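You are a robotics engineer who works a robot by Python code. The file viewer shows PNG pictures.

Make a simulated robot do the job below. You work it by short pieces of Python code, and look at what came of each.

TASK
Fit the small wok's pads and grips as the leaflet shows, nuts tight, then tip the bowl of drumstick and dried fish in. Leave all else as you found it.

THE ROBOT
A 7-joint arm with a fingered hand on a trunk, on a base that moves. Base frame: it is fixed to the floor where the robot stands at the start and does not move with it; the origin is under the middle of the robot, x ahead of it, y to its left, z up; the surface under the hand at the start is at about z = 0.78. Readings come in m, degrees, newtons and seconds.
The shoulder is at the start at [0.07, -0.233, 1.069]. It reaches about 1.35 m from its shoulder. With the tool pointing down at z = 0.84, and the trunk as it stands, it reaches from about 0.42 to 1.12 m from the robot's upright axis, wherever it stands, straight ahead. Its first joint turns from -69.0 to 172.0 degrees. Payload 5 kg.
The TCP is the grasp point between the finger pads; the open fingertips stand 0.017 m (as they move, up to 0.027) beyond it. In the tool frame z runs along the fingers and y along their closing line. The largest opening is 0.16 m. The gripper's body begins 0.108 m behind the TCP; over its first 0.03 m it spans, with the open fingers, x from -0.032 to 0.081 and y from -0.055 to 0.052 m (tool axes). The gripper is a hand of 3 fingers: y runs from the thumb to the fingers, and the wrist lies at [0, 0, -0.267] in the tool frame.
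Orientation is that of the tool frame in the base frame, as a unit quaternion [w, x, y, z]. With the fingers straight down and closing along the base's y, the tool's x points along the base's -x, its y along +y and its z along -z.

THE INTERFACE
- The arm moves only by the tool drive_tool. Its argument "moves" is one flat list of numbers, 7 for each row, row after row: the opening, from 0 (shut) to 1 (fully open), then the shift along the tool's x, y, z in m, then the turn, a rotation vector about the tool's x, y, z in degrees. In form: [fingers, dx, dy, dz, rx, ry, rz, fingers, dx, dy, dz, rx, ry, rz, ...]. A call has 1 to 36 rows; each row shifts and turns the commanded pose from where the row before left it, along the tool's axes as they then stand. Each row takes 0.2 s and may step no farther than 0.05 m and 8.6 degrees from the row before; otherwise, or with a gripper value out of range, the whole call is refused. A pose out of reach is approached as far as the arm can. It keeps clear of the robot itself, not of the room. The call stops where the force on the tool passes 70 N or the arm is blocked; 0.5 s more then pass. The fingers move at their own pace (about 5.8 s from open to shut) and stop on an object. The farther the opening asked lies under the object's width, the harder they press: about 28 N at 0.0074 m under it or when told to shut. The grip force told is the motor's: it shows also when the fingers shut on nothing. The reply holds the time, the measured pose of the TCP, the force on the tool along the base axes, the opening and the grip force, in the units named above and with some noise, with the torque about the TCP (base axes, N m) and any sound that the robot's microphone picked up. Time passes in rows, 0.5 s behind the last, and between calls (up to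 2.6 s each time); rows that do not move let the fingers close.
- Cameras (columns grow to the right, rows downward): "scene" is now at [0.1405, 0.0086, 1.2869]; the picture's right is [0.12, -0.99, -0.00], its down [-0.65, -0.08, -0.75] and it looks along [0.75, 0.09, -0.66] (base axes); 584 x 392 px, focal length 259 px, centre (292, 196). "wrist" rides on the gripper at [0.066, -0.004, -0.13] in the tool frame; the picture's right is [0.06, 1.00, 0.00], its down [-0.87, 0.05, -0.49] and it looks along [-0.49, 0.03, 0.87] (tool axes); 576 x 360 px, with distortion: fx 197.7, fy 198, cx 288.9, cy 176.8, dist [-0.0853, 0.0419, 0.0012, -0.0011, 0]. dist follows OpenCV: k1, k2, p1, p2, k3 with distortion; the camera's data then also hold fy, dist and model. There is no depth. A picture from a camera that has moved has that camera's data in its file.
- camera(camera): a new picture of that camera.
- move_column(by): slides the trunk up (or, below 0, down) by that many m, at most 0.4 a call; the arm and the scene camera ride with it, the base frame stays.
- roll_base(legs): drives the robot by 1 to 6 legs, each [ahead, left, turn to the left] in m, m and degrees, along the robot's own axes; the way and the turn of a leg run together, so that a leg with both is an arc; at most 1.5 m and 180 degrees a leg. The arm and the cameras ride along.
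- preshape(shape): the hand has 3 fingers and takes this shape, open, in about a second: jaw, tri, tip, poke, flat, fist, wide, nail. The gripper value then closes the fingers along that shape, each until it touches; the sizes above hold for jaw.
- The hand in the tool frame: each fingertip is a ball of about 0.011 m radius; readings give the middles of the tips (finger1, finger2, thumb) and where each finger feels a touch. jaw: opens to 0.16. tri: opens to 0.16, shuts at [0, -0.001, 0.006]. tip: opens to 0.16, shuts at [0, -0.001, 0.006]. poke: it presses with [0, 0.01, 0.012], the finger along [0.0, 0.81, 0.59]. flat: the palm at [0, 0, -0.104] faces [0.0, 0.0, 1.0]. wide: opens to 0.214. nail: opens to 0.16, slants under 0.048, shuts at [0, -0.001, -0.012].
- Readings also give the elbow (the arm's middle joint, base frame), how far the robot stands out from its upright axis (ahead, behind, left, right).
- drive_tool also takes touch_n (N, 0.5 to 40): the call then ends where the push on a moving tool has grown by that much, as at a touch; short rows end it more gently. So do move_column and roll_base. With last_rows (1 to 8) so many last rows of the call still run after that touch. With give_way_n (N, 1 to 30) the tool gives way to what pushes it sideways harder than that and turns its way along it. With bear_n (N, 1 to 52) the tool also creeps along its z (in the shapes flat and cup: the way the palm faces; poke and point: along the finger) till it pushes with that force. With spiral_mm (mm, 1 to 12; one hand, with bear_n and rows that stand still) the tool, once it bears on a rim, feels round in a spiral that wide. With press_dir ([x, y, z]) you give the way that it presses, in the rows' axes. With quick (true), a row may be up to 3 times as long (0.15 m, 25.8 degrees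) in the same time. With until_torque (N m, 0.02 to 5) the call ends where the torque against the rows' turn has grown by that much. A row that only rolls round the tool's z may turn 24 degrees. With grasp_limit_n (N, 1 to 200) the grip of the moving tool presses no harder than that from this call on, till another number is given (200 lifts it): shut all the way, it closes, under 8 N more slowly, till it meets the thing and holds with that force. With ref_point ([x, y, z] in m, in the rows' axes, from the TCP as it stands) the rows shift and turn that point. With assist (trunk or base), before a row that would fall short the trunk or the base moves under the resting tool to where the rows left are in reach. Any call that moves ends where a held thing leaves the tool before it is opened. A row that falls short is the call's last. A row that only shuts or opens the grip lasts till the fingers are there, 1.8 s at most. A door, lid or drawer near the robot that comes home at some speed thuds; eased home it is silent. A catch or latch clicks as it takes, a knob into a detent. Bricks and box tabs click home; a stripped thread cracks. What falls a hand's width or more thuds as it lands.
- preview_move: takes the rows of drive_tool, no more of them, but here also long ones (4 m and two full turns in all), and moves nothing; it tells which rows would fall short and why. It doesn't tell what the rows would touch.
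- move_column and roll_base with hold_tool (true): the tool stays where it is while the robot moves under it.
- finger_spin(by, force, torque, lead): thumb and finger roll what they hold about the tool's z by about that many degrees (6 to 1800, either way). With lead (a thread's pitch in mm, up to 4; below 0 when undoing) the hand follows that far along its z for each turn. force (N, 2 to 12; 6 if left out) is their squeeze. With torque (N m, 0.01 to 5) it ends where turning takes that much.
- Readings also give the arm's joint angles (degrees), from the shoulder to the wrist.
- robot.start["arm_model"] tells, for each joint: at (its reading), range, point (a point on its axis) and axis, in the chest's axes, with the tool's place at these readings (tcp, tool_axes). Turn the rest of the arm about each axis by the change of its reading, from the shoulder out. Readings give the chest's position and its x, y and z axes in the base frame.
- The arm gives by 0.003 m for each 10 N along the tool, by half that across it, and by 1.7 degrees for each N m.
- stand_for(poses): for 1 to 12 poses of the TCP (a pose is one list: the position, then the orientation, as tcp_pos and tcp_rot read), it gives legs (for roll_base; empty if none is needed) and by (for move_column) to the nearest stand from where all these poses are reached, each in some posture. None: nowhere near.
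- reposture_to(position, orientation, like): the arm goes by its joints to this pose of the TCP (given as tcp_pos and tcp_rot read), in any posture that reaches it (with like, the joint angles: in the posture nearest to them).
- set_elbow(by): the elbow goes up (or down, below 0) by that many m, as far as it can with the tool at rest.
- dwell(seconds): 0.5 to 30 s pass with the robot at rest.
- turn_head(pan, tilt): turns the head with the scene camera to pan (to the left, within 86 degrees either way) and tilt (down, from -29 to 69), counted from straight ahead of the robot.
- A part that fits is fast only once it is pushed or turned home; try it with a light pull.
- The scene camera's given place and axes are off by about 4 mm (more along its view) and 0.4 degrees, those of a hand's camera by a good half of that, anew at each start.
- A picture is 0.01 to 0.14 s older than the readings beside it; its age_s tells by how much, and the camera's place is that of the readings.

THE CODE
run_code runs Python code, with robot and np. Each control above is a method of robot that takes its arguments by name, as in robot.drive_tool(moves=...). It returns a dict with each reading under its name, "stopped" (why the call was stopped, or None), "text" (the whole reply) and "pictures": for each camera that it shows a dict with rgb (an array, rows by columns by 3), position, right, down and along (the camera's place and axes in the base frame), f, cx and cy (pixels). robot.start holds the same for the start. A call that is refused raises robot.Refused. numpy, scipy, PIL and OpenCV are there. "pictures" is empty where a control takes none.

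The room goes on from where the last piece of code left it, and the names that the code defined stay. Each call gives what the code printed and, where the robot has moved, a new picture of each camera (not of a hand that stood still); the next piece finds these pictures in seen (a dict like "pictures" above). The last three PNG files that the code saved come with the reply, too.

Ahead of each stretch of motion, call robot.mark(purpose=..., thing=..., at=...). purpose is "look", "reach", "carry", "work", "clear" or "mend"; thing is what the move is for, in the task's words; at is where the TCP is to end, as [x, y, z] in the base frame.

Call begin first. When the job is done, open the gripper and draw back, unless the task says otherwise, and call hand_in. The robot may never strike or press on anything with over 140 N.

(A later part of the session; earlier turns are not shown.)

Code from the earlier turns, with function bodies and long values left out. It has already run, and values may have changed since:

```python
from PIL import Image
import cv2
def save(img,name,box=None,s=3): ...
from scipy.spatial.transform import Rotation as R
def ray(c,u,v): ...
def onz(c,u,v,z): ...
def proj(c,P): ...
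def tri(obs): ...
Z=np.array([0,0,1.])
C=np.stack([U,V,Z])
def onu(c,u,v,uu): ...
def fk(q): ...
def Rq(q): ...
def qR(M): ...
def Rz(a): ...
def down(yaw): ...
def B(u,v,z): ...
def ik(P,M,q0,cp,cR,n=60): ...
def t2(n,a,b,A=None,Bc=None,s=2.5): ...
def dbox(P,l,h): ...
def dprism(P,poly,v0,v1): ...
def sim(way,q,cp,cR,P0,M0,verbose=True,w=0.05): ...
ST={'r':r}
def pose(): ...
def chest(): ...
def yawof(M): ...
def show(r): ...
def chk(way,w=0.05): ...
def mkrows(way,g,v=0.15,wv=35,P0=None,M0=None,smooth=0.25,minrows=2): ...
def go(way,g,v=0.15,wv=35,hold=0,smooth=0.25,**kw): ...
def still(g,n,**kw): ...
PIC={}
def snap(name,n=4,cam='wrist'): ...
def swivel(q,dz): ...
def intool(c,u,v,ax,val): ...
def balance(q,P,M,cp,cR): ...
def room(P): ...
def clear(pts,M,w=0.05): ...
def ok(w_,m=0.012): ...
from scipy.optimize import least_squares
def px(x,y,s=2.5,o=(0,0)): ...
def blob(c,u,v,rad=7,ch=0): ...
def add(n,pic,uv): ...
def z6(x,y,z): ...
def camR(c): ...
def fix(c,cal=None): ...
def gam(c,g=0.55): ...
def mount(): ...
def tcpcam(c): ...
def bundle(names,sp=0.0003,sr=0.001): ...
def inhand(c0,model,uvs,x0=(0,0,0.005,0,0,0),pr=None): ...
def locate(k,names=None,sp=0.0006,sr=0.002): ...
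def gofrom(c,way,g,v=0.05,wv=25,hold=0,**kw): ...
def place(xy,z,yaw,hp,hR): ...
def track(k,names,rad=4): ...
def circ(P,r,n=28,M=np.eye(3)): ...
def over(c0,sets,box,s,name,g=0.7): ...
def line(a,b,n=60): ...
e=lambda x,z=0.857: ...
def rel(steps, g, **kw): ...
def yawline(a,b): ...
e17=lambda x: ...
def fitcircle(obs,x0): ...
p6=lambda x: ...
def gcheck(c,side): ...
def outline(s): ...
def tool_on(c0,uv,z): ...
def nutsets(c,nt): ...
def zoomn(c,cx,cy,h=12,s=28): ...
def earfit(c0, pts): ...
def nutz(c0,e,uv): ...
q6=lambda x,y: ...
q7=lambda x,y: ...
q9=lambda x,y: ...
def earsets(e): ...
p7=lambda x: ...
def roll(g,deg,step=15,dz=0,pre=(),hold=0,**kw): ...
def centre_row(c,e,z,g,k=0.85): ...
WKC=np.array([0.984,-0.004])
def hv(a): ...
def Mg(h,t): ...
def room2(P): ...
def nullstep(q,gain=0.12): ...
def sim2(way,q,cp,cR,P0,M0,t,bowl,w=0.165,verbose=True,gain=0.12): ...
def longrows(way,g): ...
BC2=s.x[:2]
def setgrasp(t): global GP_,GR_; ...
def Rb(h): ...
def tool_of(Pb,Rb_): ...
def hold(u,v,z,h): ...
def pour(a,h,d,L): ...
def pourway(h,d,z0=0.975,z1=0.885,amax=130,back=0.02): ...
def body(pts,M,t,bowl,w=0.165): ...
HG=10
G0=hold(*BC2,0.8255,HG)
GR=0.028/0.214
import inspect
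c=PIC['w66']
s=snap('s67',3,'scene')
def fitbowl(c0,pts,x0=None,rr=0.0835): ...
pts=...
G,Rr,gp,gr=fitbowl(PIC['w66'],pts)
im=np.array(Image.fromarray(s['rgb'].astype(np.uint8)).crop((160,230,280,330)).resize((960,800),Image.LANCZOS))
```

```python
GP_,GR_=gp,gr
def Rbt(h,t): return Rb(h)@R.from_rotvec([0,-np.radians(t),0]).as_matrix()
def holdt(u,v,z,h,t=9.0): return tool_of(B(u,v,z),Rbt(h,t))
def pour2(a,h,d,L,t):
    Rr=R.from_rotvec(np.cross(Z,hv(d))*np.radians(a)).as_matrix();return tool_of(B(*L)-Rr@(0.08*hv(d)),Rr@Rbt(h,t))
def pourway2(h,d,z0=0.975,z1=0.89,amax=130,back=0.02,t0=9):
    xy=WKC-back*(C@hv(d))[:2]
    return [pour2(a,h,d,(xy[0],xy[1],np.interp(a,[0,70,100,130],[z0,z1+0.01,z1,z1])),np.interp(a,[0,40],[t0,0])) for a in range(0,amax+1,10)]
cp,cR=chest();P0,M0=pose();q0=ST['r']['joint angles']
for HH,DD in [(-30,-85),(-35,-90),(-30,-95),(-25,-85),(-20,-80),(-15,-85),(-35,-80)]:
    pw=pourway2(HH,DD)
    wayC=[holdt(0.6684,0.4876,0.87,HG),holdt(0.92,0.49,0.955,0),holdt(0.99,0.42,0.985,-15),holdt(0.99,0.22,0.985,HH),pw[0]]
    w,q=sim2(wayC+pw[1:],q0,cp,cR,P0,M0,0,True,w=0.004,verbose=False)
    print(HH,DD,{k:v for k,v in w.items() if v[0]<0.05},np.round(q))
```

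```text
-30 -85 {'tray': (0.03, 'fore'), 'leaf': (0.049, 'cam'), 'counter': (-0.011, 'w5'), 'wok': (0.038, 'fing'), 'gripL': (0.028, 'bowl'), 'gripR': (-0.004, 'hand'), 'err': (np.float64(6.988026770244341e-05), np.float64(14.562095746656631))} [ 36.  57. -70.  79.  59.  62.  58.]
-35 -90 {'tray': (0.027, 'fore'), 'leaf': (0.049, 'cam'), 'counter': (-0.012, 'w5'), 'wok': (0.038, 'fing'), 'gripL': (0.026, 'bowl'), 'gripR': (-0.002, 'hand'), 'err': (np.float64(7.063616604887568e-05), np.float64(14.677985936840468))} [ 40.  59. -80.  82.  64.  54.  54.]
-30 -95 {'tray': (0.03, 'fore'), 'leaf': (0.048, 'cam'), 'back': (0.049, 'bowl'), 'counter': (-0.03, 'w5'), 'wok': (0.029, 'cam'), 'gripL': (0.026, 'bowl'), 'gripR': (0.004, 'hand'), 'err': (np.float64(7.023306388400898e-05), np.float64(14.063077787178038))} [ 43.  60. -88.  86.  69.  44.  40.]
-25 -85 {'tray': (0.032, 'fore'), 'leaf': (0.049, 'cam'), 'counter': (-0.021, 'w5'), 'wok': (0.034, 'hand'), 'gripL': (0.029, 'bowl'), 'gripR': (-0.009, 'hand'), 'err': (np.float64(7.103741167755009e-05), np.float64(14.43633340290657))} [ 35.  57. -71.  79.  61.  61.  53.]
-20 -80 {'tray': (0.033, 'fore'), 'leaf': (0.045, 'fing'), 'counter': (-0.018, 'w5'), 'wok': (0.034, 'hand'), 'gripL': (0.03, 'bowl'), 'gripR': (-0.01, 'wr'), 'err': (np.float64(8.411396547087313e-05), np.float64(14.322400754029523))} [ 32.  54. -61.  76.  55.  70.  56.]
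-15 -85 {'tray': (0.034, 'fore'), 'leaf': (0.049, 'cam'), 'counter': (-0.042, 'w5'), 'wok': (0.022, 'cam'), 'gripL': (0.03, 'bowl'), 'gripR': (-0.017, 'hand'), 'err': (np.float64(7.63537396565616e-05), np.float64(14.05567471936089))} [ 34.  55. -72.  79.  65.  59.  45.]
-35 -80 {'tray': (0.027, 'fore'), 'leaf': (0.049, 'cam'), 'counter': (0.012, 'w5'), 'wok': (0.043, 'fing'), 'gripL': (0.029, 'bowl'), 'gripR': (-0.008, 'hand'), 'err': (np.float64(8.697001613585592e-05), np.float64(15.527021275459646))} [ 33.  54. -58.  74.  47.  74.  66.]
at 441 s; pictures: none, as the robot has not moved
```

```python
print([j['range'] for j in robot.start['arm_model']['joints']] if 'joints' in robot.start['arm_model'] else robot.start['arm_model'])
def pourway2(h,d,zs=(0.975,0.895,0.885,0.89,0.905),amax=130,back=0.02,t0=9):
    xy=WKC-back*(C@hv(d))[:2]
    return [pour2(a,h,d,(xy[0],xy[1],np.interp(a,[0,70,100,115,130],zs)),np.interp(a,[0,40],[t0,0])) for a in range(0,amax+1,10)]
for HH,DD in [(-30,-60),(-30,-70),(-35,-70),(-40,-70),(-40,-80),(-45,-80),(-45,-88),(-50,-88),(-55,-90),(-60,-95),(-20,-55),(-10,-45)]:
    pw=pourway2(HH,DD)
    wayC=[holdt(0.6684,0.4876,0.87,HG),holdt(0.92,0.49,0.955,0),holdt(0.99,0.42,0.985,-15),holdt(0.99,0.22,0.985,max(HH,-35)),pw[0]]
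    w,q=sim2(wayC+pw[1:],q0,cp,cR,P0,M0,0,True,w=0.004,verbose=False)
    print(HH,DD,{k:(round(float(v[0]),3),v[1] if isinstance(v[1],str) else round(float(v[1]))) for k,v in w.items() if v[0]<0.05},np.round(q))
```

```text
{'at': [123.4, 3.21, -97.16, 91.99, -83.69, 32.96, 88.52], 'range': [[-66.0, 170.0], [-23.0, 147.0], [-147.0, 147.0], [2.0, 144.0], [-84.0, 84.0], [-115.0, 115.0], [-172.0, 172.0]], 'point': [[0.0652, -0.144, 0.001], [0.0652, -0.232, 0.0011], [0.2052, -0.2413, 0.0944], [0.5362, -0.2257, 0.3092], [0.6043, 0.1943, 0.2903], [0.6561, 0.1928, 0.2117], [0.6566, 0.1927, 0.1567]], 'axis': [[0.0, -1.0, 0.0012], [0.5543, -0.001, -0.8323], [0.831, -0.0553, 0.5535], [-0.5442, 0.1254, 0.8296], [0.8345, -0.0208, 0.5506], [0.026, 0.9997, -0.0016], [0.0078, -0.0018, -1.0]], 'slides': [False, False, False, False, False, False, False], 'tcp': [0.6582, 0.1923, -0.0551], 'tool_axes': [[-1.0, 0.0002, -0.0078], [0.0002, 1.0, -0.0018], [0.0078, -0.0018, -1.0]]}
-30 -60 {'shelf': (0.038, 'w5'), 'tray': (0.03, 'fore'), 'leaf': (0.022, 'fing'), 'back': (0.003, 'w5'), 'counter': (0.047, 'fing'), 'gripL': (0.033, 'bowl'), 'gripR': (0.023, 'cam'), 'err': (0.0, 11)} [ 60.  47. -75.  53. -35. 109.  15.]
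-30 -70 {'tray': (0.03, 'fore'), 'leaf': (0.037, 'fing'), 'back': (0.049, 'bowl'), 'counter': (0.047, 'fing'), 'gripL': (0.031, 'bowl'), 'gripR': (0.007, 'hand'), 'err': (0.0, 17)} [ 35.  51. -47.  69.  14.  89.  54.]
-35 -70 {'shelf': (0.048, 'w5'), 'tray': (0.027, 'fore'), 'leaf': (0.042, 'cam'), 'counter': (0.047, 'fing'), 'gripL': (0.03, 'bowl'), 'gripR': (0.011, 'hand'), 'err': (0.0, 17)} [ 37.  51. -48.  68.   9.  90.  54.]
-40 -70 {'shelf': (0.04, 'w5'), 'tray': (0.027, 'fore'), 'leaf': (0.044, 'cam'), 'back': (0.049, 'bowl'), 'counter': (0.047, 'fing'), 'gripL': (0.029, 'bowl'), 'gripR': (0.015, 'hand'), 'err': (0.0, 16)} [ 40.  51. -50.  66.   1.  92.  52.]
-40 -80 {'tray': (0.027, 'fore'), 'leaf': (0.049, 'cam'), 'counter': (0.036, 'w5'), 'gripL': (0.027, 'bowl'), 'gripR': (0.008, 'hand'), 'err': (0.0, 15)} [ 34.  55. -57.  75.  43.  75.  69.]
-45 -80 {'shelf': (0.044, 'w5'), 'tray': (0.027, 'fore'), 'leaf': (0.049, 'cam'), 'counter': (0.046, 'w5'), 'gripL': (0.026, 'bowl'), 'gripR': (0.011, 'hand'), 'err': (0.0, 15)} [ 35.  55. -56.  74.  39.  77.  72.]
-45 -88 {'tray': (0.027, 'fore'), 'leaf': (0.049, 'cam'), 'counter': (0.024, 'w5'), 'gripL': (0.025, 'bowl'), 'gripR': (0.019, 'hand'), 'err': (0.0, 15)} [ 39.  60. -73.  81.  56.  60.  66.]
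-50 -88 {'shelf': (0.044, 'w5'), 'tray': (0.027, 'fore'), 'leaf': (0.049, 'cam'), 'counter': (0.033, 'w5'), 'gripL': (0.025, 'bowl'), 'gripR': (0.018, 'hand'), 'err': (0.0, 14)} [ 39.  60. -71.  80.  54.  62.  70.]
-55 -90 {'shelf': (0.038, 'w5'), 'tray': (0.026, 'fore'), 'leaf': (0.049, 'cam'), 'counter': (0.037, 'w5'), 'gripL': (0.025, 'bowl'), 'gripR': (0.021, 'hand'), 'err': (0.0, 14)} [ 40.  60. -73.  81.  54.  60.  72.]
-60 -95 {'shelf': (0.035, 'fore'), 'tray': (0.022, 'fore'), 'leaf': (0.049, 'cam'), 'back': (0.049, 'bowl'), 'counter': (0.037, 'w5'), 'gripL': (0.024, 'bowl'), 'gripR': (0.028, 'hand'), 'err': (0.0, 15)} [ 44.  63. -82.  85.  57.  53.  69.]
-20 -55 {'shelf': (0.043, 'w5'), 'tray': (0.033, 'fore'), 'leaf': (0.005, 'fing'), 'back': (-0.011, 'w5'), 'counter': (0.047, 'fing'), 'gripL': (0.036, 'bowl'), 'gripR': (0.016, 'cam'), 'err': (0.0, 14)} [ 64.  45. -82.  49. -35. 115.  10.]
-10 -45 {'shelf': (0.039, 'w5'), 'tray': (0.034, 'fore'), 'br2': (0.045, 'w5'), 'leaf': (-0.012, 'fing'), 'back': (-0.052, 'w5'), 'counter': (0.047, 'fing'), 'gripL': (0.04, 'bowl'), 'gripR': (0.034, 'cam'), 'err': (0.047, 46)} [ 57.  46. -65.  47.  -2. 115.  50.]
at 441 s; pictures: none, as the robot has not moved
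```

```python
HH,DD=-52,-90
pw=pourway2(HH,DD,back=0.025)
wayC=[holdt(0.6684,0.4876,0.87,HG),holdt(0.92,0.49,0.955,0),holdt(0.99,0.42,0.98,-15),holdt(0.99,0.22,0.98,-35),pw[0]]
w,q=sim2(wayC+pw[1:],q0,cp,cR,P0,M0,0,True,w=0.004,verbose=True)
print(robot.preview_move(moves=longrows(wayC+pw[1:],0.0))['text'])
```

```text
[0.596 0.477 0.848] [ 103.  -16. -119.  118.  -72.  -23.   41.] e0.0000 elb [0.71 0.22 1.42] w5 [0.47 0.48 1.18] {}
[0.847 0.492 0.933] [ 106.   -5. -117.   96.  -67.  -11.   17.] e0.0000 elb [0.74 0.12 1.46] w5 [0.71 0.49 1.26] {'tray': (0.038, 'elb')}
[0.92  0.441 0.958] [ 107.   -2. -117.   89.  -72.   -6.   23.] e0.0000 elb [0.74 0.09 1.46] w5 [0.78 0.48 1.29] {'tray': (0.039, 'elb')}
[0.931 0.263 0.958] [ 110.    9. -123.   98.  -74.   -4.   39.] e0.0000 elb [ 0.75 -0.02  1.49] w5 [0.81 0.35 1.29] {'tray': (0.028, 'fore'), 'gripL': (0.042, 'bowl')}
[0.941 0.16  0.953] [ 111.   14. -127.   99.  -76.   -1.   50.] e0.0000 elb [ 0.74 -0.07  1.5 ] w5 [0.84 0.28 1.28] {'tray': (0.029, 'fore'), 'gripL': (0.025, 'bowl')}
[0.94  0.161 0.969] [ 112.   23. -124.  103.  -69.   -0.   48.] e0.0001 elb [ 0.73 -0.15  1.5 ] w5 [0.85 0.21 1.31] {'tray': (0.041, 'fore'), 'gripL': (0.041, 'bowl')}
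[0.94  0.158 0.985] [ 112.   31. -121.  105.  -61.    1.   44.] e0.0000 elb [ 0.71 -0.23  1.49] w5 [0.86 0.14 1.34] {}
[0.939 0.149 0.999] [ 111.   40. -118.  107.  -54.    4.   40.] e0.0001 elb [ 0.68 -0.31  1.46] w5 [0.86 0.06 1.34] {'shelf': (0.043, 'w5')}
[0.939 0.135 1.012] [ 109.   48. -116.  108.  -46.    8.   36.] e0.0001 elb [ 0.65 -0.37  1.43] w5 [ 0.86 -0.02  1.33] {}
[0.939 0.119 1.019] [ 106.   55. -114.  109.  -38.   12.   33.] e0.0000 elb [ 0.61 -0.42  1.4 ] w5 [ 0.86 -0.09  1.3 ] {}
[0.939 0.1   1.023] [ 102.   60. -113.  108.  -30.   17.   30.] e0.0000 elb [ 0.58 -0.46  1.37] w5 [ 0.85 -0.15  1.27] {}
[0.939 0.079 1.024] [  97.   65. -112.  107.  -21.   23.   29.] e0.0001 elb [ 0.55 -0.49  1.34] w5 [ 0.84 -0.2   1.22] {}
[0.939 0.056 1.028] [  91.   68. -110.  105.  -11.   30.   30.] e0.0000 elb [ 0.52 -0.5   1.31] w5 [ 0.83 -0.25  1.18] {}
[0.939 0.031 1.029] [  84.   70. -107.  102.    1.   37.   32.] e0.0000 elb [ 0.5  -0.51  1.28] w5 [ 0.82 -0.28  1.12] {}
[0.939 0.007 1.025] [  75.   70. -103.   98.   14.   44.   38.] e0.0000 elb [ 0.5  -0.51  1.25] w5 [ 0.82 -0.31  1.06] {}
[ 0.939 -0.017  1.024] [ 64.  69. -96.  93.  28.  50.  46.] e0.0000 elb [ 0.49 -0.51  1.21] w5 [ 0.81 -0.32  0.99] {}
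[ 0.939 -0.04   1.022] [ 52.  66. -87.  88.  42.  55.  57.] e0.0000 elb [ 0.49 -0.5   1.16] w5 [ 0.81 -0.33  0.93] {'gripR': (0.041, 'hand')}
[ 0.939 -0.061  1.019] [ 41.  61. -75.  82.  55.  59.  69.] e0.0000 elb [ 0.48 -0.47  1.09] w5 [ 0.81 -0.32  0.86] {'counter': (0.033, 'w5'), 'gripR': (0.021, 'hand')}
every row is in reach
fingertips at the last pose, as now bent (base frame): [[0.834, -0.398, 1.024], [0.852, -0.418, 1.038], [0.855, -0.409, 1.015]]
at 441 s; pictures: scene, wrist
```

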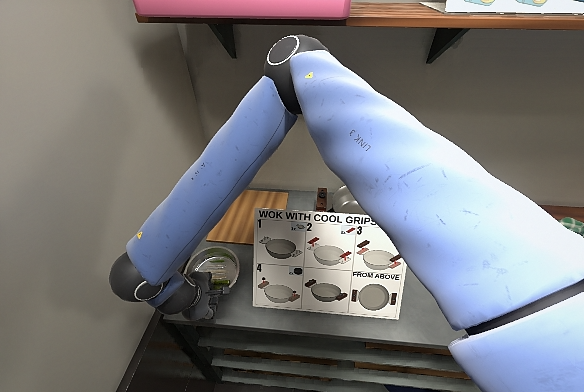

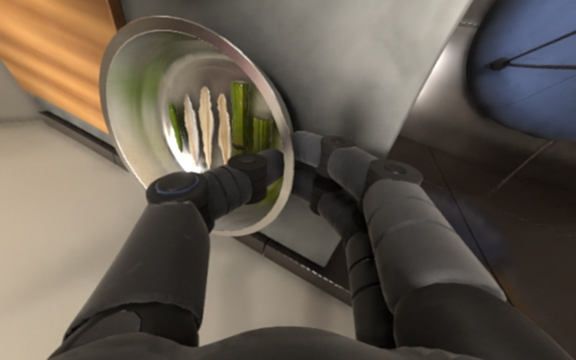

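```python
print([k for k in PIC if k.startswith('s')]); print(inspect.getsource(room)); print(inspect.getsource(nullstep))
c=robot.start['pictures']['scene']
def ov2(c,Ps,name):
    im=np.array(Image.fromarray(np.asarray(c['rgb']).astype(np.uint8)).resize((1460,980),Image.LANCZOS))
    for x in proj(c,Ps): cv2.circle(im,tuple(np.round((x+.5)*2.5-.5).astype(int).tolist()),3,(0,255,0),-1)
    Image.fromarray(im).save(name)
Ps=np.vstack([circ(B(0.81,-0.32,0.78),0.06,16)])
ov2(c,Ps,'a.png')
ks=[k for k in PIC if k.startswith('s')]
ov2(PIC[ks[len(ks)//2]],Ps,'b.png');ov2(PIC[ks[1]],Ps,'c.png')
```

```text
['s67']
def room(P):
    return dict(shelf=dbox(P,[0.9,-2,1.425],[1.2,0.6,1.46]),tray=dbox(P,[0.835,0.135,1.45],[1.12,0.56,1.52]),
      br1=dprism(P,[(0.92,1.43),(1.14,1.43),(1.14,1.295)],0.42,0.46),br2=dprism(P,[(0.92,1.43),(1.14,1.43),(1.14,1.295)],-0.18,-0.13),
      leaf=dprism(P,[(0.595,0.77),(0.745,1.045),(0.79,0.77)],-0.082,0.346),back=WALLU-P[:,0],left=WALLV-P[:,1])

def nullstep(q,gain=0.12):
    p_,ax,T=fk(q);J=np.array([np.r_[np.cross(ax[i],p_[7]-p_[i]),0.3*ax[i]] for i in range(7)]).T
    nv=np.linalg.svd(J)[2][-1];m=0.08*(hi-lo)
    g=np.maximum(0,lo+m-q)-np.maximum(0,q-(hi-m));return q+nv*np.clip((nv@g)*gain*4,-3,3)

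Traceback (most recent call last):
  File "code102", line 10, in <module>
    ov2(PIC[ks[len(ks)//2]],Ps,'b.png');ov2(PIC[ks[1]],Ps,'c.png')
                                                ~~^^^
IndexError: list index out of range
at 441 s; pictures: a.png, b.png
```

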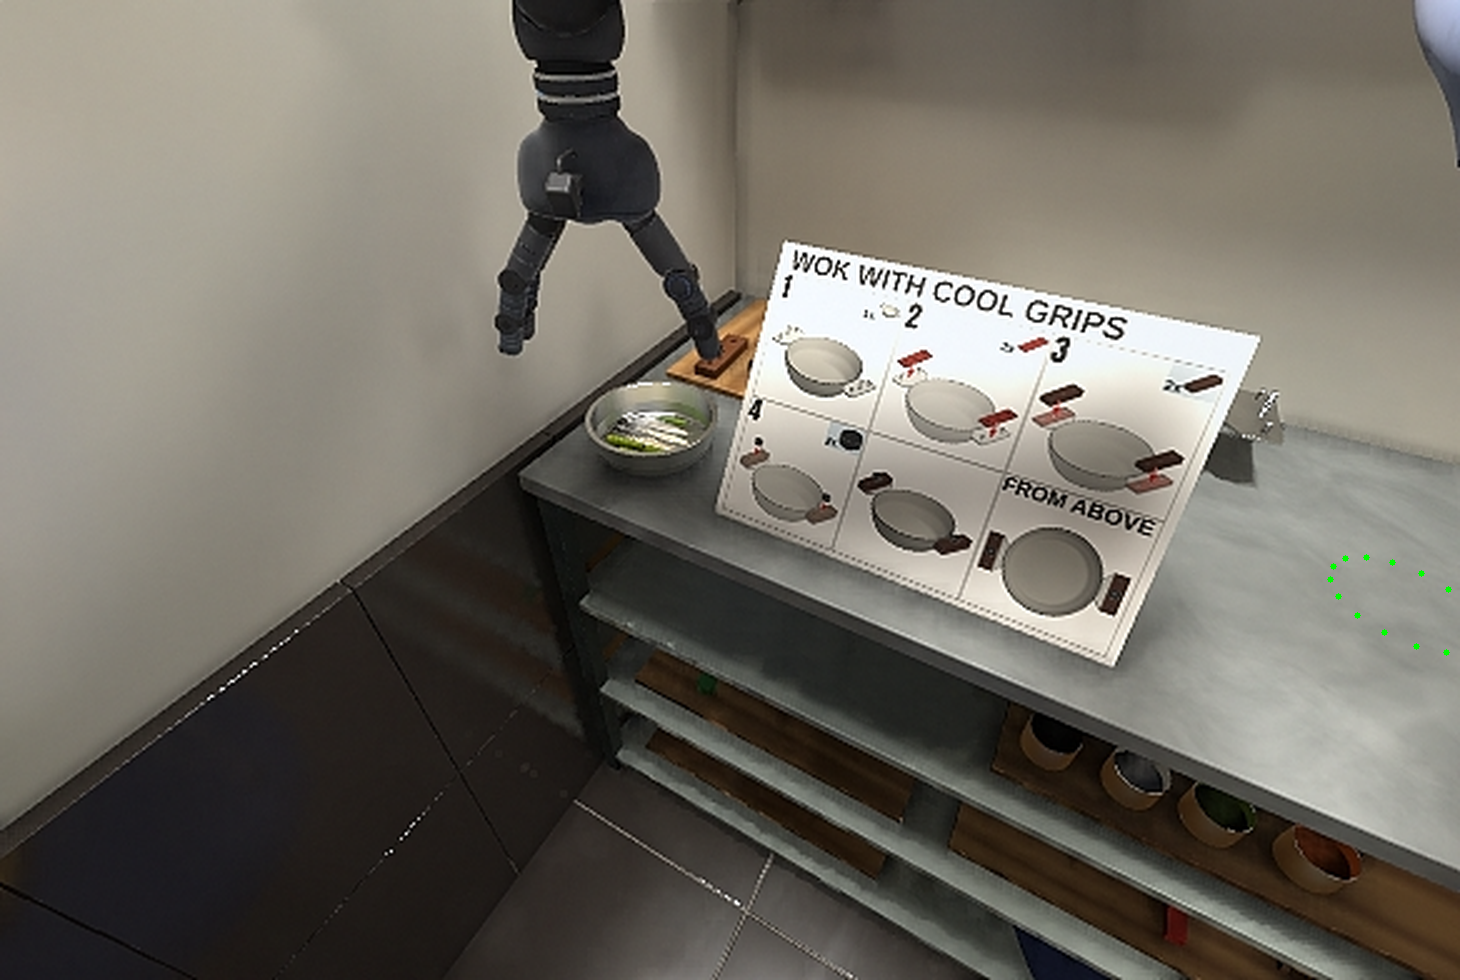

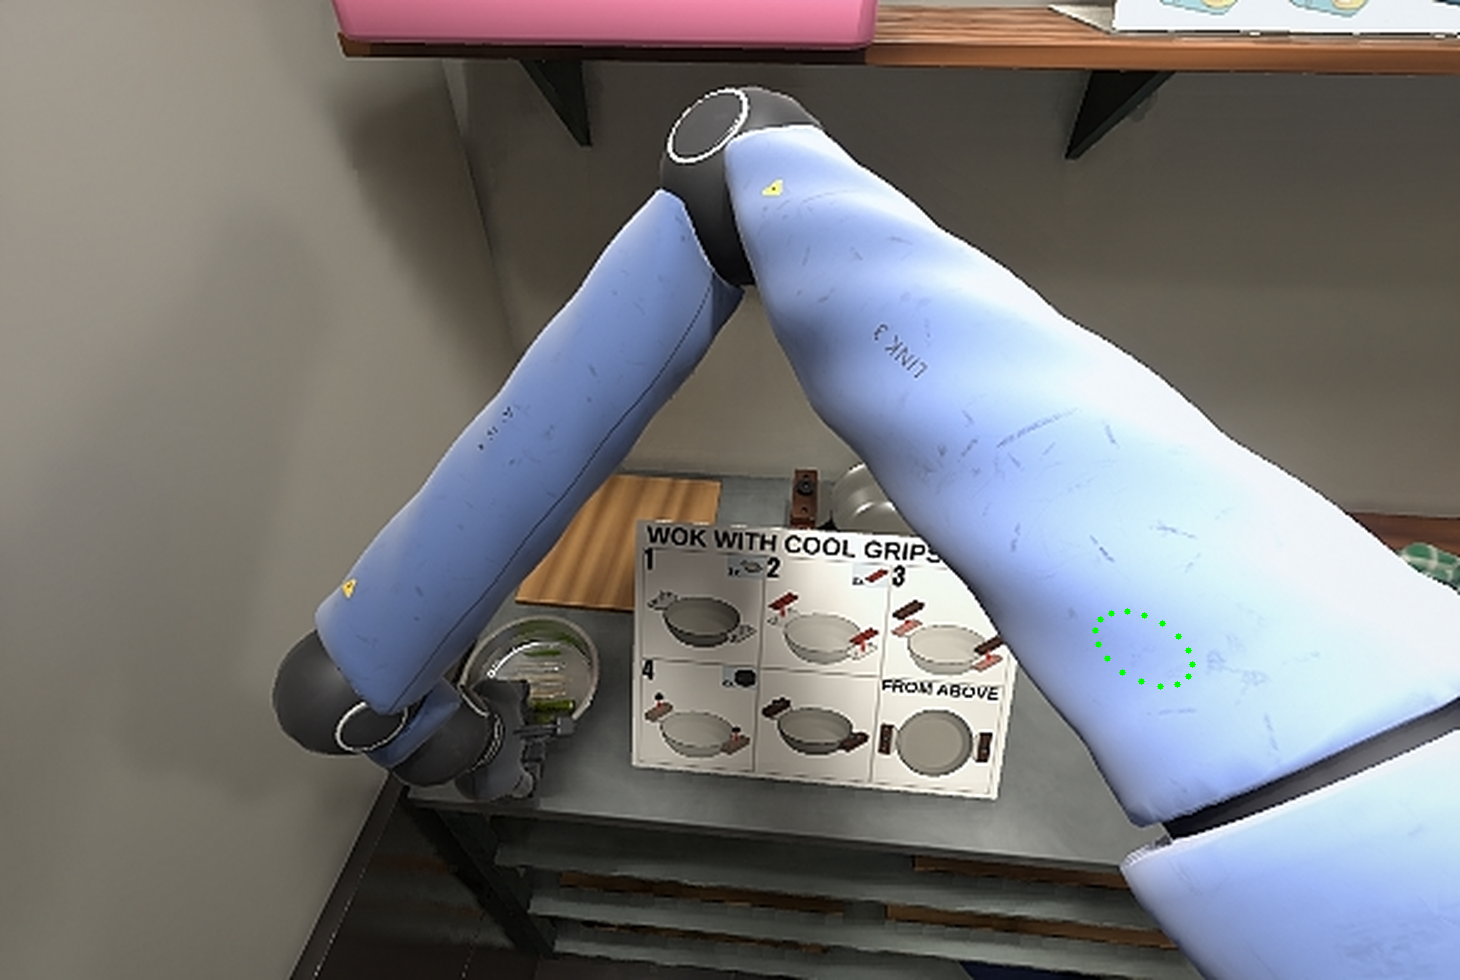

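```python
robot.mark(purpose="carry",thing="bowl of drumstick and dried fish",at=[float(x) for x in pw[0][0]])
P,M=pose()
go([(P+B(0.004,0,0.032),M)],0.0,v=0.04,grasp_limit_n=26)
c=snap('w68',3)
P,M=tcpcam(c);Rr=M@GR_.T;G=P-Rr@GP_
over(c,[circ(G,0.0835,120,Rr)],np.array([0,0,576,360]),2.5,'a.png')
```

```text
t 442.7 uvz [0.5995 0.4775 0.8482] yaw 99.6 zax [ 0.431  0.077 -0.899] F [ 0.7 -0.  -1.4] T [-0.03  0.11  0.02] w 0.0013 g 26.0 q [103.6, -16.4, -119.0, 117.6, -71.8, -23.0, 41.5] elb [0.7  0.22 1.42] stop None
    fingertips: [[0.0149, 0.0087, 0.0061], [-0.0149, 0.0081, 0.0056], [-0.0004, -0.0119, 0.0041]]
    touch: [[0.0152, 0.0023, 0.0076], [-0.0141, 0.0005, 0.0077], [0.0006, -0.0026, 0.0015]]
at 443 s; pictures: scene, wrist, a.png
```

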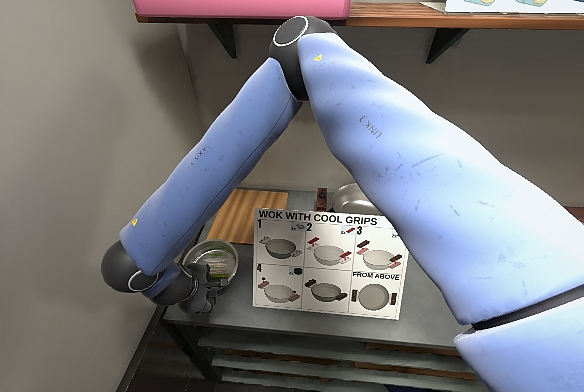

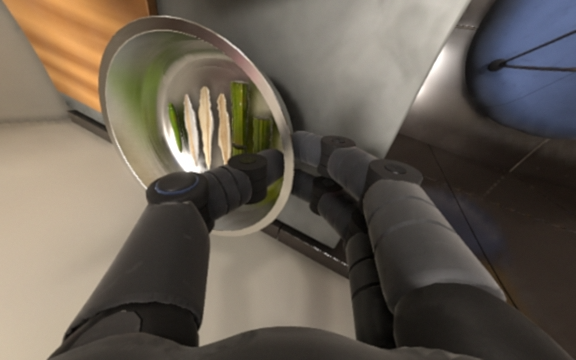

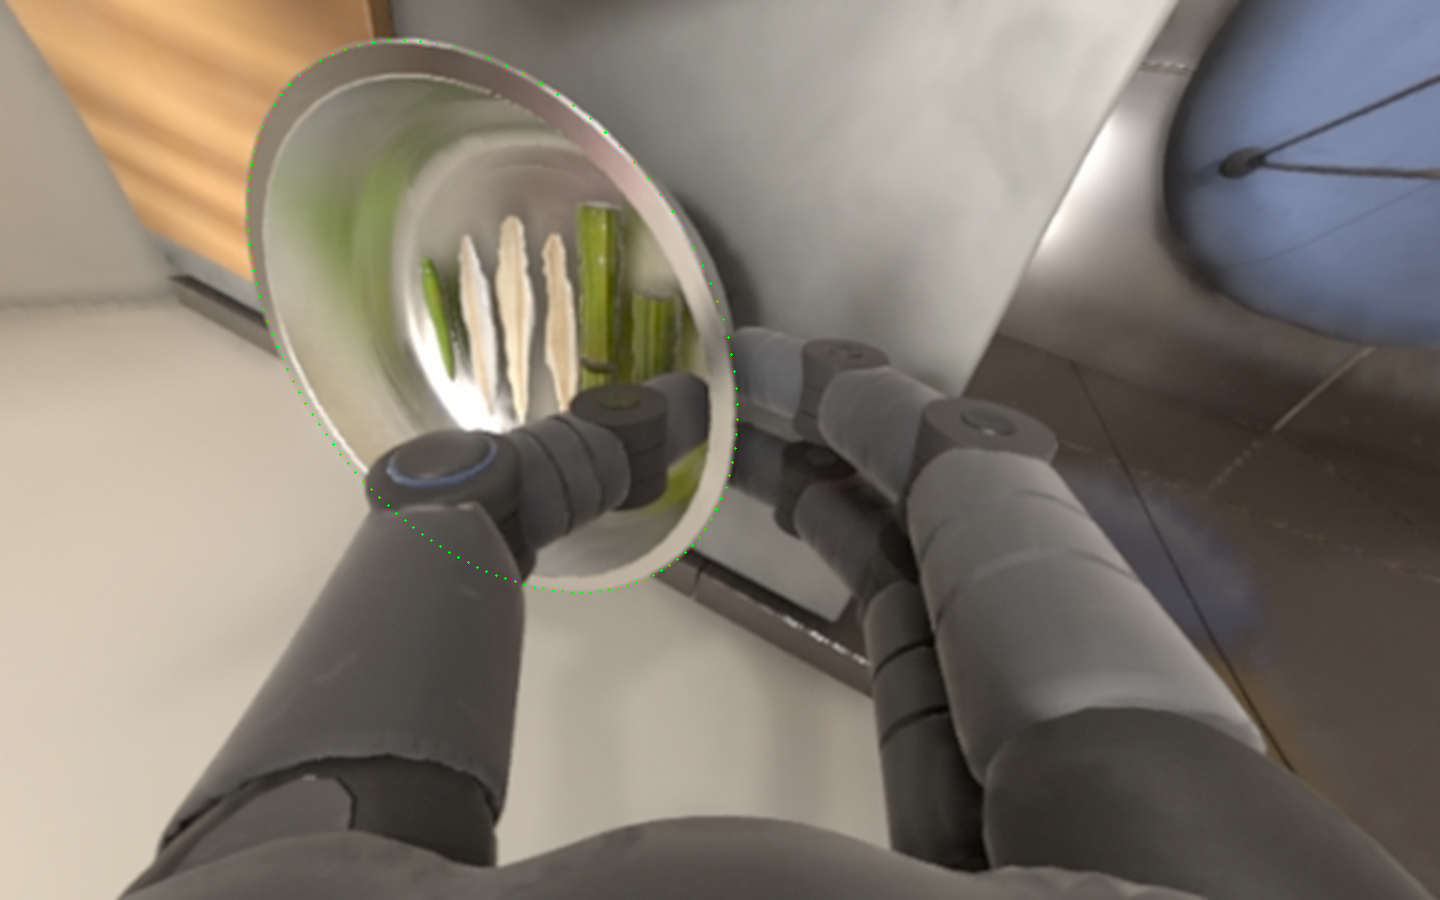

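```python
wayC=[holdt(0.92,0.49,0.95,0),holdt(0.985,0.42,0.975,-15),holdt(0.985,0.34,0.978,-23)]
cp,cR=chest();P0,M0=pose()
w,q=sim2(wayC,ST['r']['joint angles'],cp,cR,P0,M0,0,True,w=0.004,verbose=True)
go(wayC,0.0,v=0.11,wv=25)
c=snap('w69',2)
P,M=tcpcam(c);Rr=M@GR_.T;G=P-Rr@GP_
over(c,[circ(G,0.0835,120,Rr)],np.array([0,0,576,360]),2.5,'a.png')
cp,cR=chest();P0,M0=pose()
w,q=sim2([holdt(0.985,0.22,0.98,-35),pw[0]]+pw[1:],ST['r']['joint angles'],cp,cR,P0,M0,0,True,w=0.004,verbose=True)
```

```text
[0.847 0.492 0.928] [ 106.   -5. -117.   96.  -67.  -11.   18.] e0.0000 elb [0.74 0.12 1.46] w5 [0.71 0.49 1.26] {'tray': (0.038, 'elb')}
[0.915 0.441 0.953] [ 107.   -3. -118.   89.  -71.   -6.   24.] e0.0000 elb [0.74 0.1  1.46] w5 [0.77 0.48 1.28] {'tray': (0.038, 'elb')}
[0.919 0.37  0.956] [ 108.    2. -119.   94.  -74.   -6.   31.] e0.0000 elb [0.75 0.05 1.47] w5 [0.78 0.43 1.29] {'tray': (0.035, 'fore')}
t 447.4 uvz [0.9198 0.3681 0.9544] yaw 67.1 zax [ 0.405 -0.159 -0.901] F [ 0.3 -0.6 -1.7] T [ 0.07  0.12 -0.01] w 0.0013 g 25.7 q [108.8, 1.8, -119.7, 94.7, -72.9, -6.1, 31.4] elb [0.75 0.05 1.48] stop None
    fingertips: [[0.0149, 0.0087, 0.0061], [-0.0149, 0.0081, 0.0056], [-0.0004, -0.0119, 0.0041]]
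    touch: [[0.0157, 0.0029, 0.0068], [-0.0151, -0.0003, 0.008], [-0.0005, -0.003, 0.0016]]
[0.926 0.263 0.958] [ 111.    9. -123.   99.  -74.   -4.   40.] e0.0000 elb [ 0.75 -0.02  1.49] w5 [0.8  0.35 1.29] {'tray': (0.028, 'fore'), 'gripL': (0.041, 'bowl')}
[0.941 0.16  0.953] [ 111.   14. -127.   99.  -76.   -1.   50.] e0.0000 elb [ 0.75 -0.07  1.5 ] w5 [0.84 0.28 1.28] {'tray': (0.028, 'fore'), 'gripL': (0.025, 'bowl')}
[0.94  0.161 0.969] [ 113.   22. -124.  103.  -68.   -0.   48.] e0.0001 elb [ 0.73 -0.15  1.5 ] w5 [0.85 0.21 1.31] {'tray': (0.041, 'fore'), 'gripL': (0.041, 'bowl')}
[0.94  0.158 0.985] [ 112.   31. -121.  106.  -61.    1.   45.] e0.0000 elb [ 0.71 -0.23  1.49] w5 [0.86 0.14 1.34] {}
[0.939 0.149 0.999] [ 111.   40. -118.  108.  -53.    4.   41.] e0.0001 elb [ 0.68 -0.31  1.46] w5 [0.86 0.06 1.34] {'shelf': (0.043, 'w5')}
[0.939 0.135 1.012] [ 109.   48. -116.  109.  -45.    8.   36.] e0.0001 elb [ 0.65 -0.38  1.43] w5 [ 0.86 -0.02  1.33] {}
[0.939 0.119 1.019] [ 106.   55. -115.  109.  -38.   12.   33.] e0.0000 elb [ 0.61 -0.42  1.4 ] w5 [ 0.86 -0.09  1.3 ] {}
[0.939 0.1   1.023] [ 102.   60. -113.  109.  -30.   17.   31.] e0.0000 elb [ 0.58 -0.46  1.37] w5 [ 0.85 -0.15  1.27] {}
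[0.939 0.079 1.024] [  97.   65. -112.  107.  -20.   23.   29.] e0.0001 elb [ 0.55 -0.49  1.34] w5 [ 0.84 -0.2   1.22] {}
[0.939 0.056 1.028] [  91.   68. -110.  105.  -11.   30.   30.] e0.0000 elb [ 0.52 -0.5   1.31] w5 [ 0.83 -0.25  1.18] {}
[0.939 0.031 1.029] [  84.   70. -107.  102.    1.   37.   32.] e0.0000 elb [ 0.51 -0.51  1.28] w5 [ 0.82 -0.28  1.12] {}
[0.939 0.007 1.025] [  75.   70. -103.   98.   14.   44.   38.] e0.0000 elb [ 0.5  -0.52  1.25] w5 [ 0.82 -0.31  1.06] {}
[ 0.939 -0.017  1.024] [ 65.  69. -97.  94.  28.  50.  46.] e0.0000 elb [ 0.49 -0.51  1.21] w5 [ 0.81 -0.33  0.99] {}
[ 0.939 -0.04   1.022] [ 53.  66. -87.  88.  43.  54.  57.] e0.0000 elb [ 0.49 -0.5   1.16] w5 [ 0.81 -0.33  0.93] {'gripR': (0.041, 'hand')}
[ 0.939 -0.061  1.019] [ 41.  61. -76.  83.  55.  58.  69.] e0.0000 elb [ 0.48 -0.48  1.09] w5 [ 0.81 -0.32  0.86] {'counter': (0.033, 'w5'), 'gripR': (0.022, 'hand')}
at 447 s; pictures: scene, wrist, a.png
```

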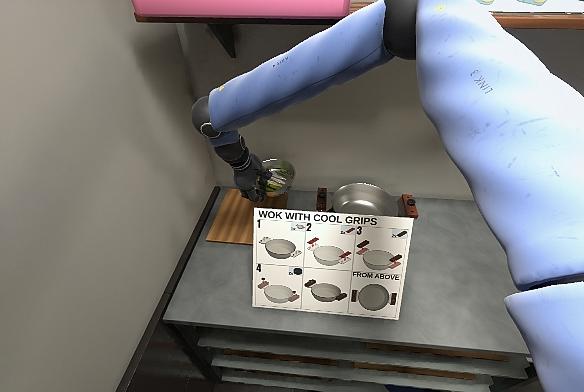

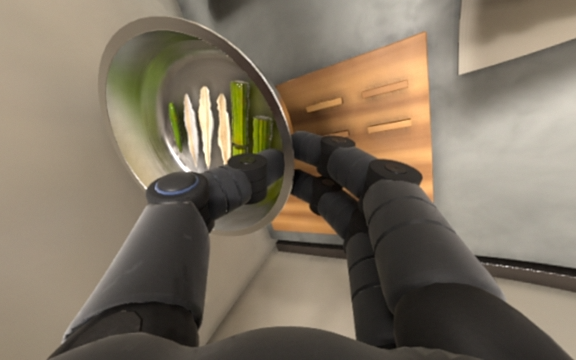

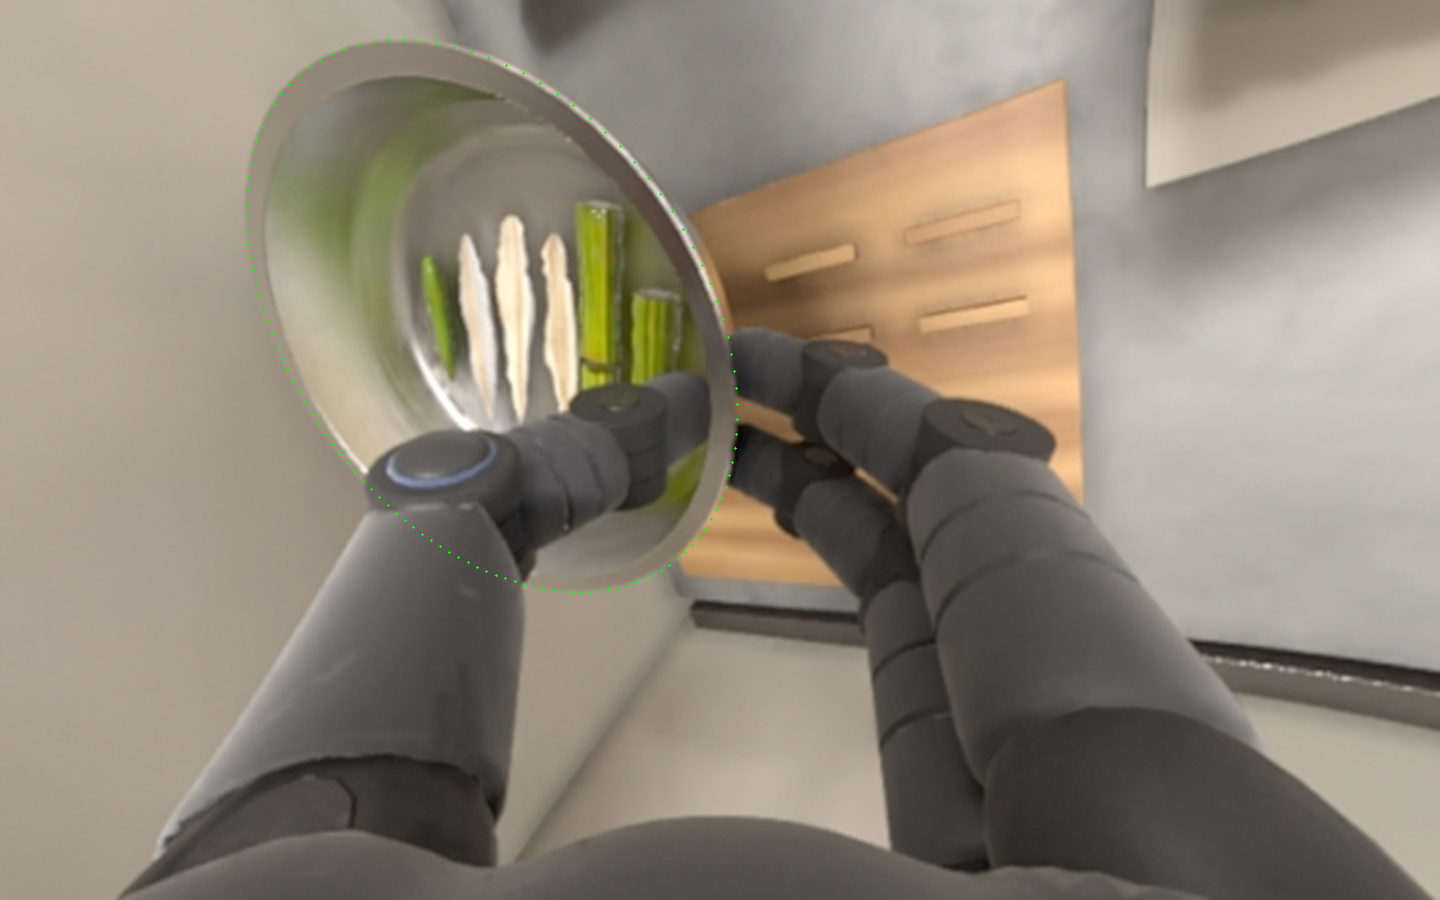

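```python
robot.mark(purpose="carry",thing="bowl of drumstick and dried fish",at=[float(x) for x in pw[4][0]])
go([holdt(0.985,0.22,0.98,-35)]+pw[0:5],0.0,v=0.10,wv=18)
c=snap('w70',2)
P,M=tcpcam(c);Rr=M@GR_.T;G=P-Rr@GP_
over(c,[circ(G,0.0835,120,Rr),circ(B(*WKC,0.861),0.122,120)],np.array([0,0,576,360]),2.5,'a.png')
cp,cR=chest();P0,M0=pose()
w,q=sim2(pw[5:],ST['r']['joint angles'],cp,cR,P0,M0,0,True,w=0.004,verbose=True)
s=snap('s70',2,'scene');save(s['rgb'],'b.png',(280,110,460,240),6)
```

```text
t 453.5 uvz [0.938  0.1371 1.0141] yaw 37.3 zax [ 0.178  0.452 -0.874] F [-0.7  0.2 -2.3] T [0.04 0.06 0.04] w 0.0005 g 26.3 q [107.1, 48.3, -112.8, 108.9, -47.9, 7.1, 36.6] elb [ 0.65 -0.38  1.42] stop None
    fingertips: [[0.0149, 0.0087, 0.0061], [-0.0154, 0.0065, 0.0053], [-0.0004, -0.0119, 0.0041]]
    touch: [[0.0166, 0.0019, 0.0064], [-0.0146, 0.0007, 0.0078], [-0.0007, -0.0029, 0.002]]
[0.939 0.119 1.019] [ 104.   55. -111.  109.  -40.   11.   33.] e0.0000 elb [ 0.62 -0.43  1.39] w5 [ 0.86 -0.09  1.3 ] {}
[0.939 0.1   1.023] [ 100.   60. -110.  108.  -32.   16.   30.] e0.0000 elb [ 0.58 -0.47  1.36] w5 [ 0.85 -0.15  1.27] {}
[0.939 0.079 1.024] [  95.   65. -108.  107.  -22.   22.   29.] e0.0001 elb [ 0.55 -0.49  1.33] w5 [ 0.84 -0.2   1.22] {}
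[0.939 0.056 1.028] [  89.   68. -106.  105.  -13.   29.   29.] e0.0000 elb [ 0.52 -0.51  1.3 ] w5 [ 0.83 -0.25  1.18] {}
[0.939 0.031 1.029] [  82.   70. -104.  102.   -1.   37.   32.] e0.0000 elb [ 0.51 -0.52  1.27] w5 [ 0.83 -0.28  1.12] {}
[0.939 0.007 1.025] [  73.   70. -100.   98.   12.   44.   37.] e0.0000 elb [ 0.5  -0.52  1.24] w5 [ 0.82 -0.31  1.06] {}
[ 0.939 -0.017  1.024] [ 63.  69. -94.  94.  26.  50.  45.] e0.0000 elb [ 0.49 -0.52  1.2 ] w5 [ 0.81 -0.33  1.  ] {}
[ 0.939 -0.04   1.022] [ 51.  66. -85.  89.  40.  55.  55.] e0.0000 elb [ 0.49 -0.5   1.15] w5 [ 0.81 -0.33  0.93] {'gripR': (0.041, 'hand')}
[ 0.939 -0.061  1.019] [ 40.  61. -73.  83.  52.  59.  66.] e0.0000 elb [ 0.48 -0.48  1.09] w5 [ 0.8  -0.32  0.87] {'counter': (0.035, 'w5'), 'gripR': (0.021, 'hand')}
at 454 s; pictures: scene, wrist, a.png, b.png
```

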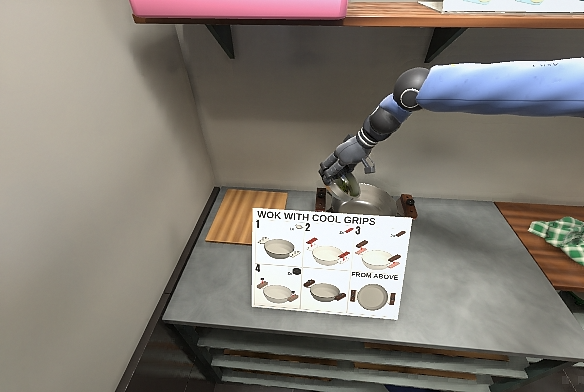

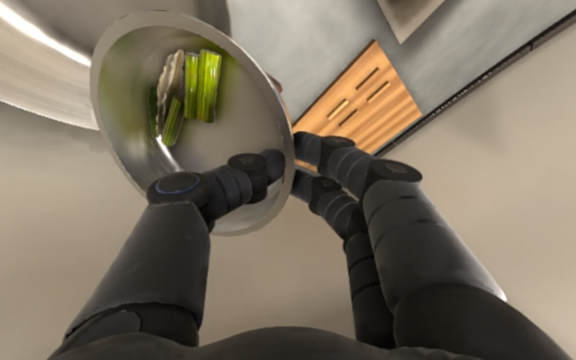

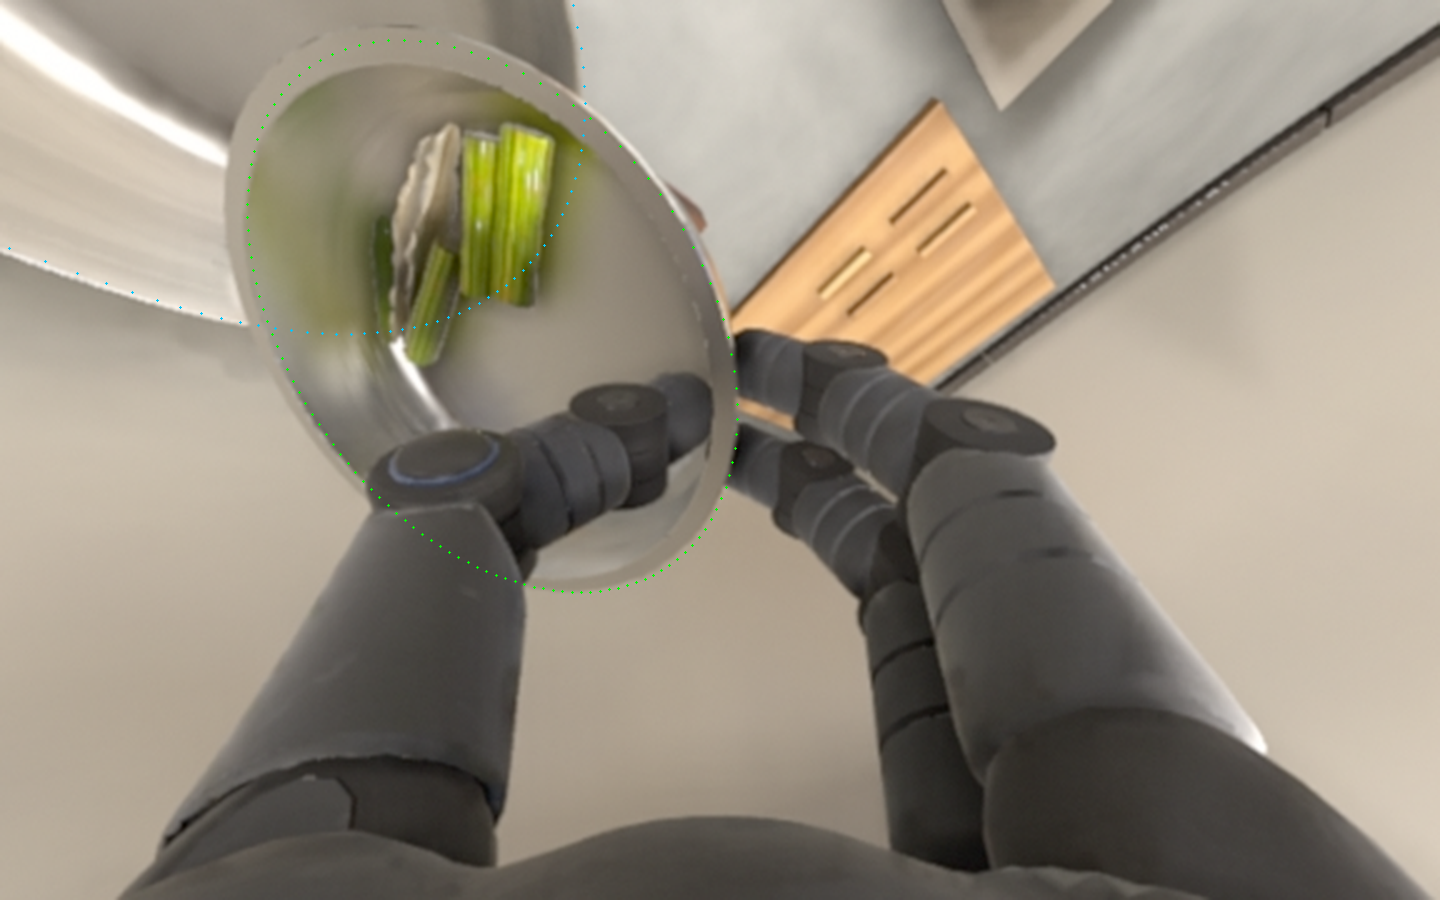

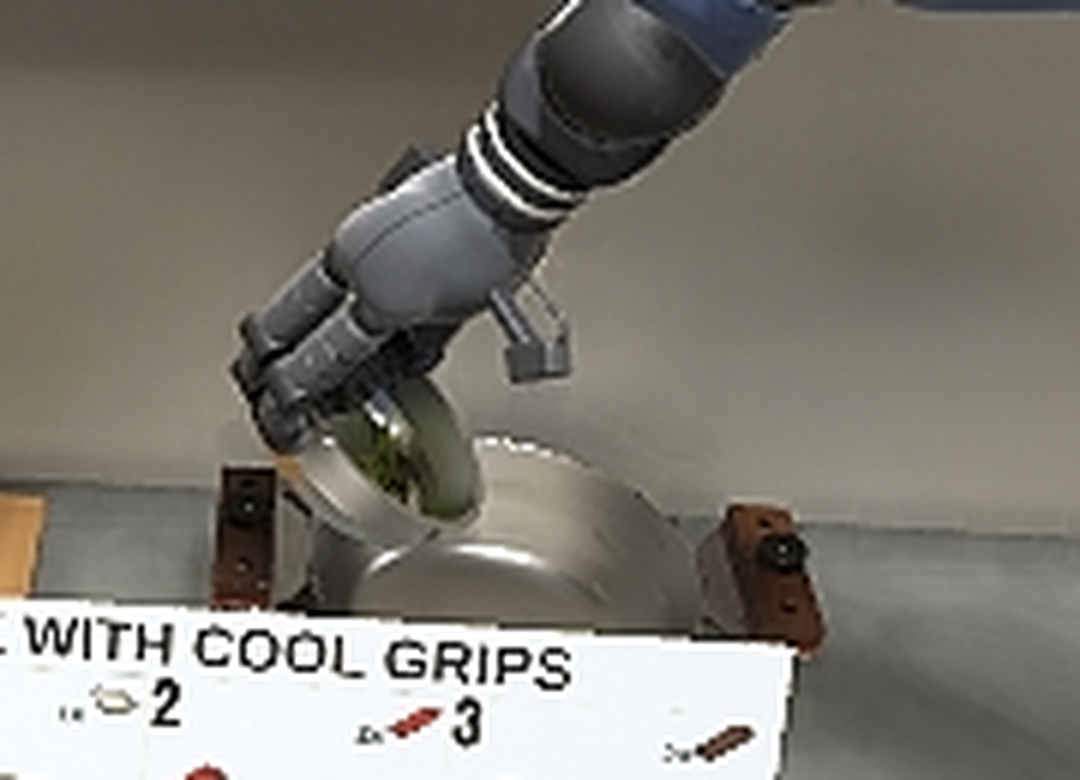

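```python
pts=(np.array([(400,25),(285,60),(224,200),(248,325),(310,430),(560,86),(670,200),(736,400),(690,548),(580,589)])+.5)/2.5-.5
G,Rr,gp,gr=fitbowl(PIC['w70'],pts);print(gp,gr)
over(PIC['w70'],[circ(G,0.0835,120,Rr)],np.array([0,0,576,360]),2.5,'a.png')
GPa,GRa=GP_,GR_
GP_,GR_=gp,gr
for a,(P,M) in zip(range(0,140,10),pw):
    Rr=M@GR_.T;G=P-Rr@GP_;rim=circ(G,0.08,72,Rr);L=rim[rim[:,2].argmin()]
    print(a,'tilt %.0f'%np.degrees(np.arccos(Rr[2,2])),'lip',np.round(C@L,3))
w,q=sim2(pw[5:],ST['r']['joint angles'],cp,cR,P0,M0,0,True,w=0.004,verbose=False);print(w)
```

```text
x [-0.0001 -0.0018  0.0023] [-0.  -1.8] res [0.7 1.  0.4 1.  0.7 0.4 0.2 0.9 1.4 0.8] centre [0.9803 0.0819 0.9831] normal [-0.0164 -0.625   0.7805]
[-0.0756  0.0037 -0.0102] [[-0.0011 -0.9676  0.2524]
 [-0.9999  0.0037  0.0097]
 [-0.0103 -0.2524 -0.9676]]
0 tilt 11 lip [0.934 0.162 0.962]
10 tilt 6 lip [0.915 0.056 0.971]
20 tilt 15 lip [0.966 0.019 0.96 ]
30 tilt 27 lip [0.973 0.018 0.946]
40 tilt 39 lip [0.98  0.017 0.932]
50 tilt 49 lip [0.98  0.017 0.92 ]
60 tilt 59 lip [0.98  0.017 0.908]
70 tilt 69 lip [0.98  0.017 0.896]
80 tilt 79 lip [0.98  0.017 0.891]
90 tilt 89 lip [0.98  0.017 0.887]
100 tilt 99 lip [0.98  0.017 0.883]
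110 tilt 109 lip [0.98  0.017 0.886]
120 tilt 119 lip [0.987 0.018 0.892]
130 tilt 129 lip [0.987 0.018 0.901]
{'shelf': (0.078, 'w5'), 'tray': (0.215, 'w5'), 'br1': (0.393, 'fing'), 'br2': (0.096, 'w5'), 'leaf': (0.088, 'cam'), 'back': (0.059, 'bowl'), 'left': (0.475, 'fing'), 'counter': (0.035, 'w5'), 'wok': (0.052, 'bowl'), 'gripL': (0.073, 'bowl'), 'gripR': (0.021, 'hand'), 'err': (np.float64(9.190986236166186e-05), np.float64(14.15688830354577))}
at 454 s; pictures: a.png
```

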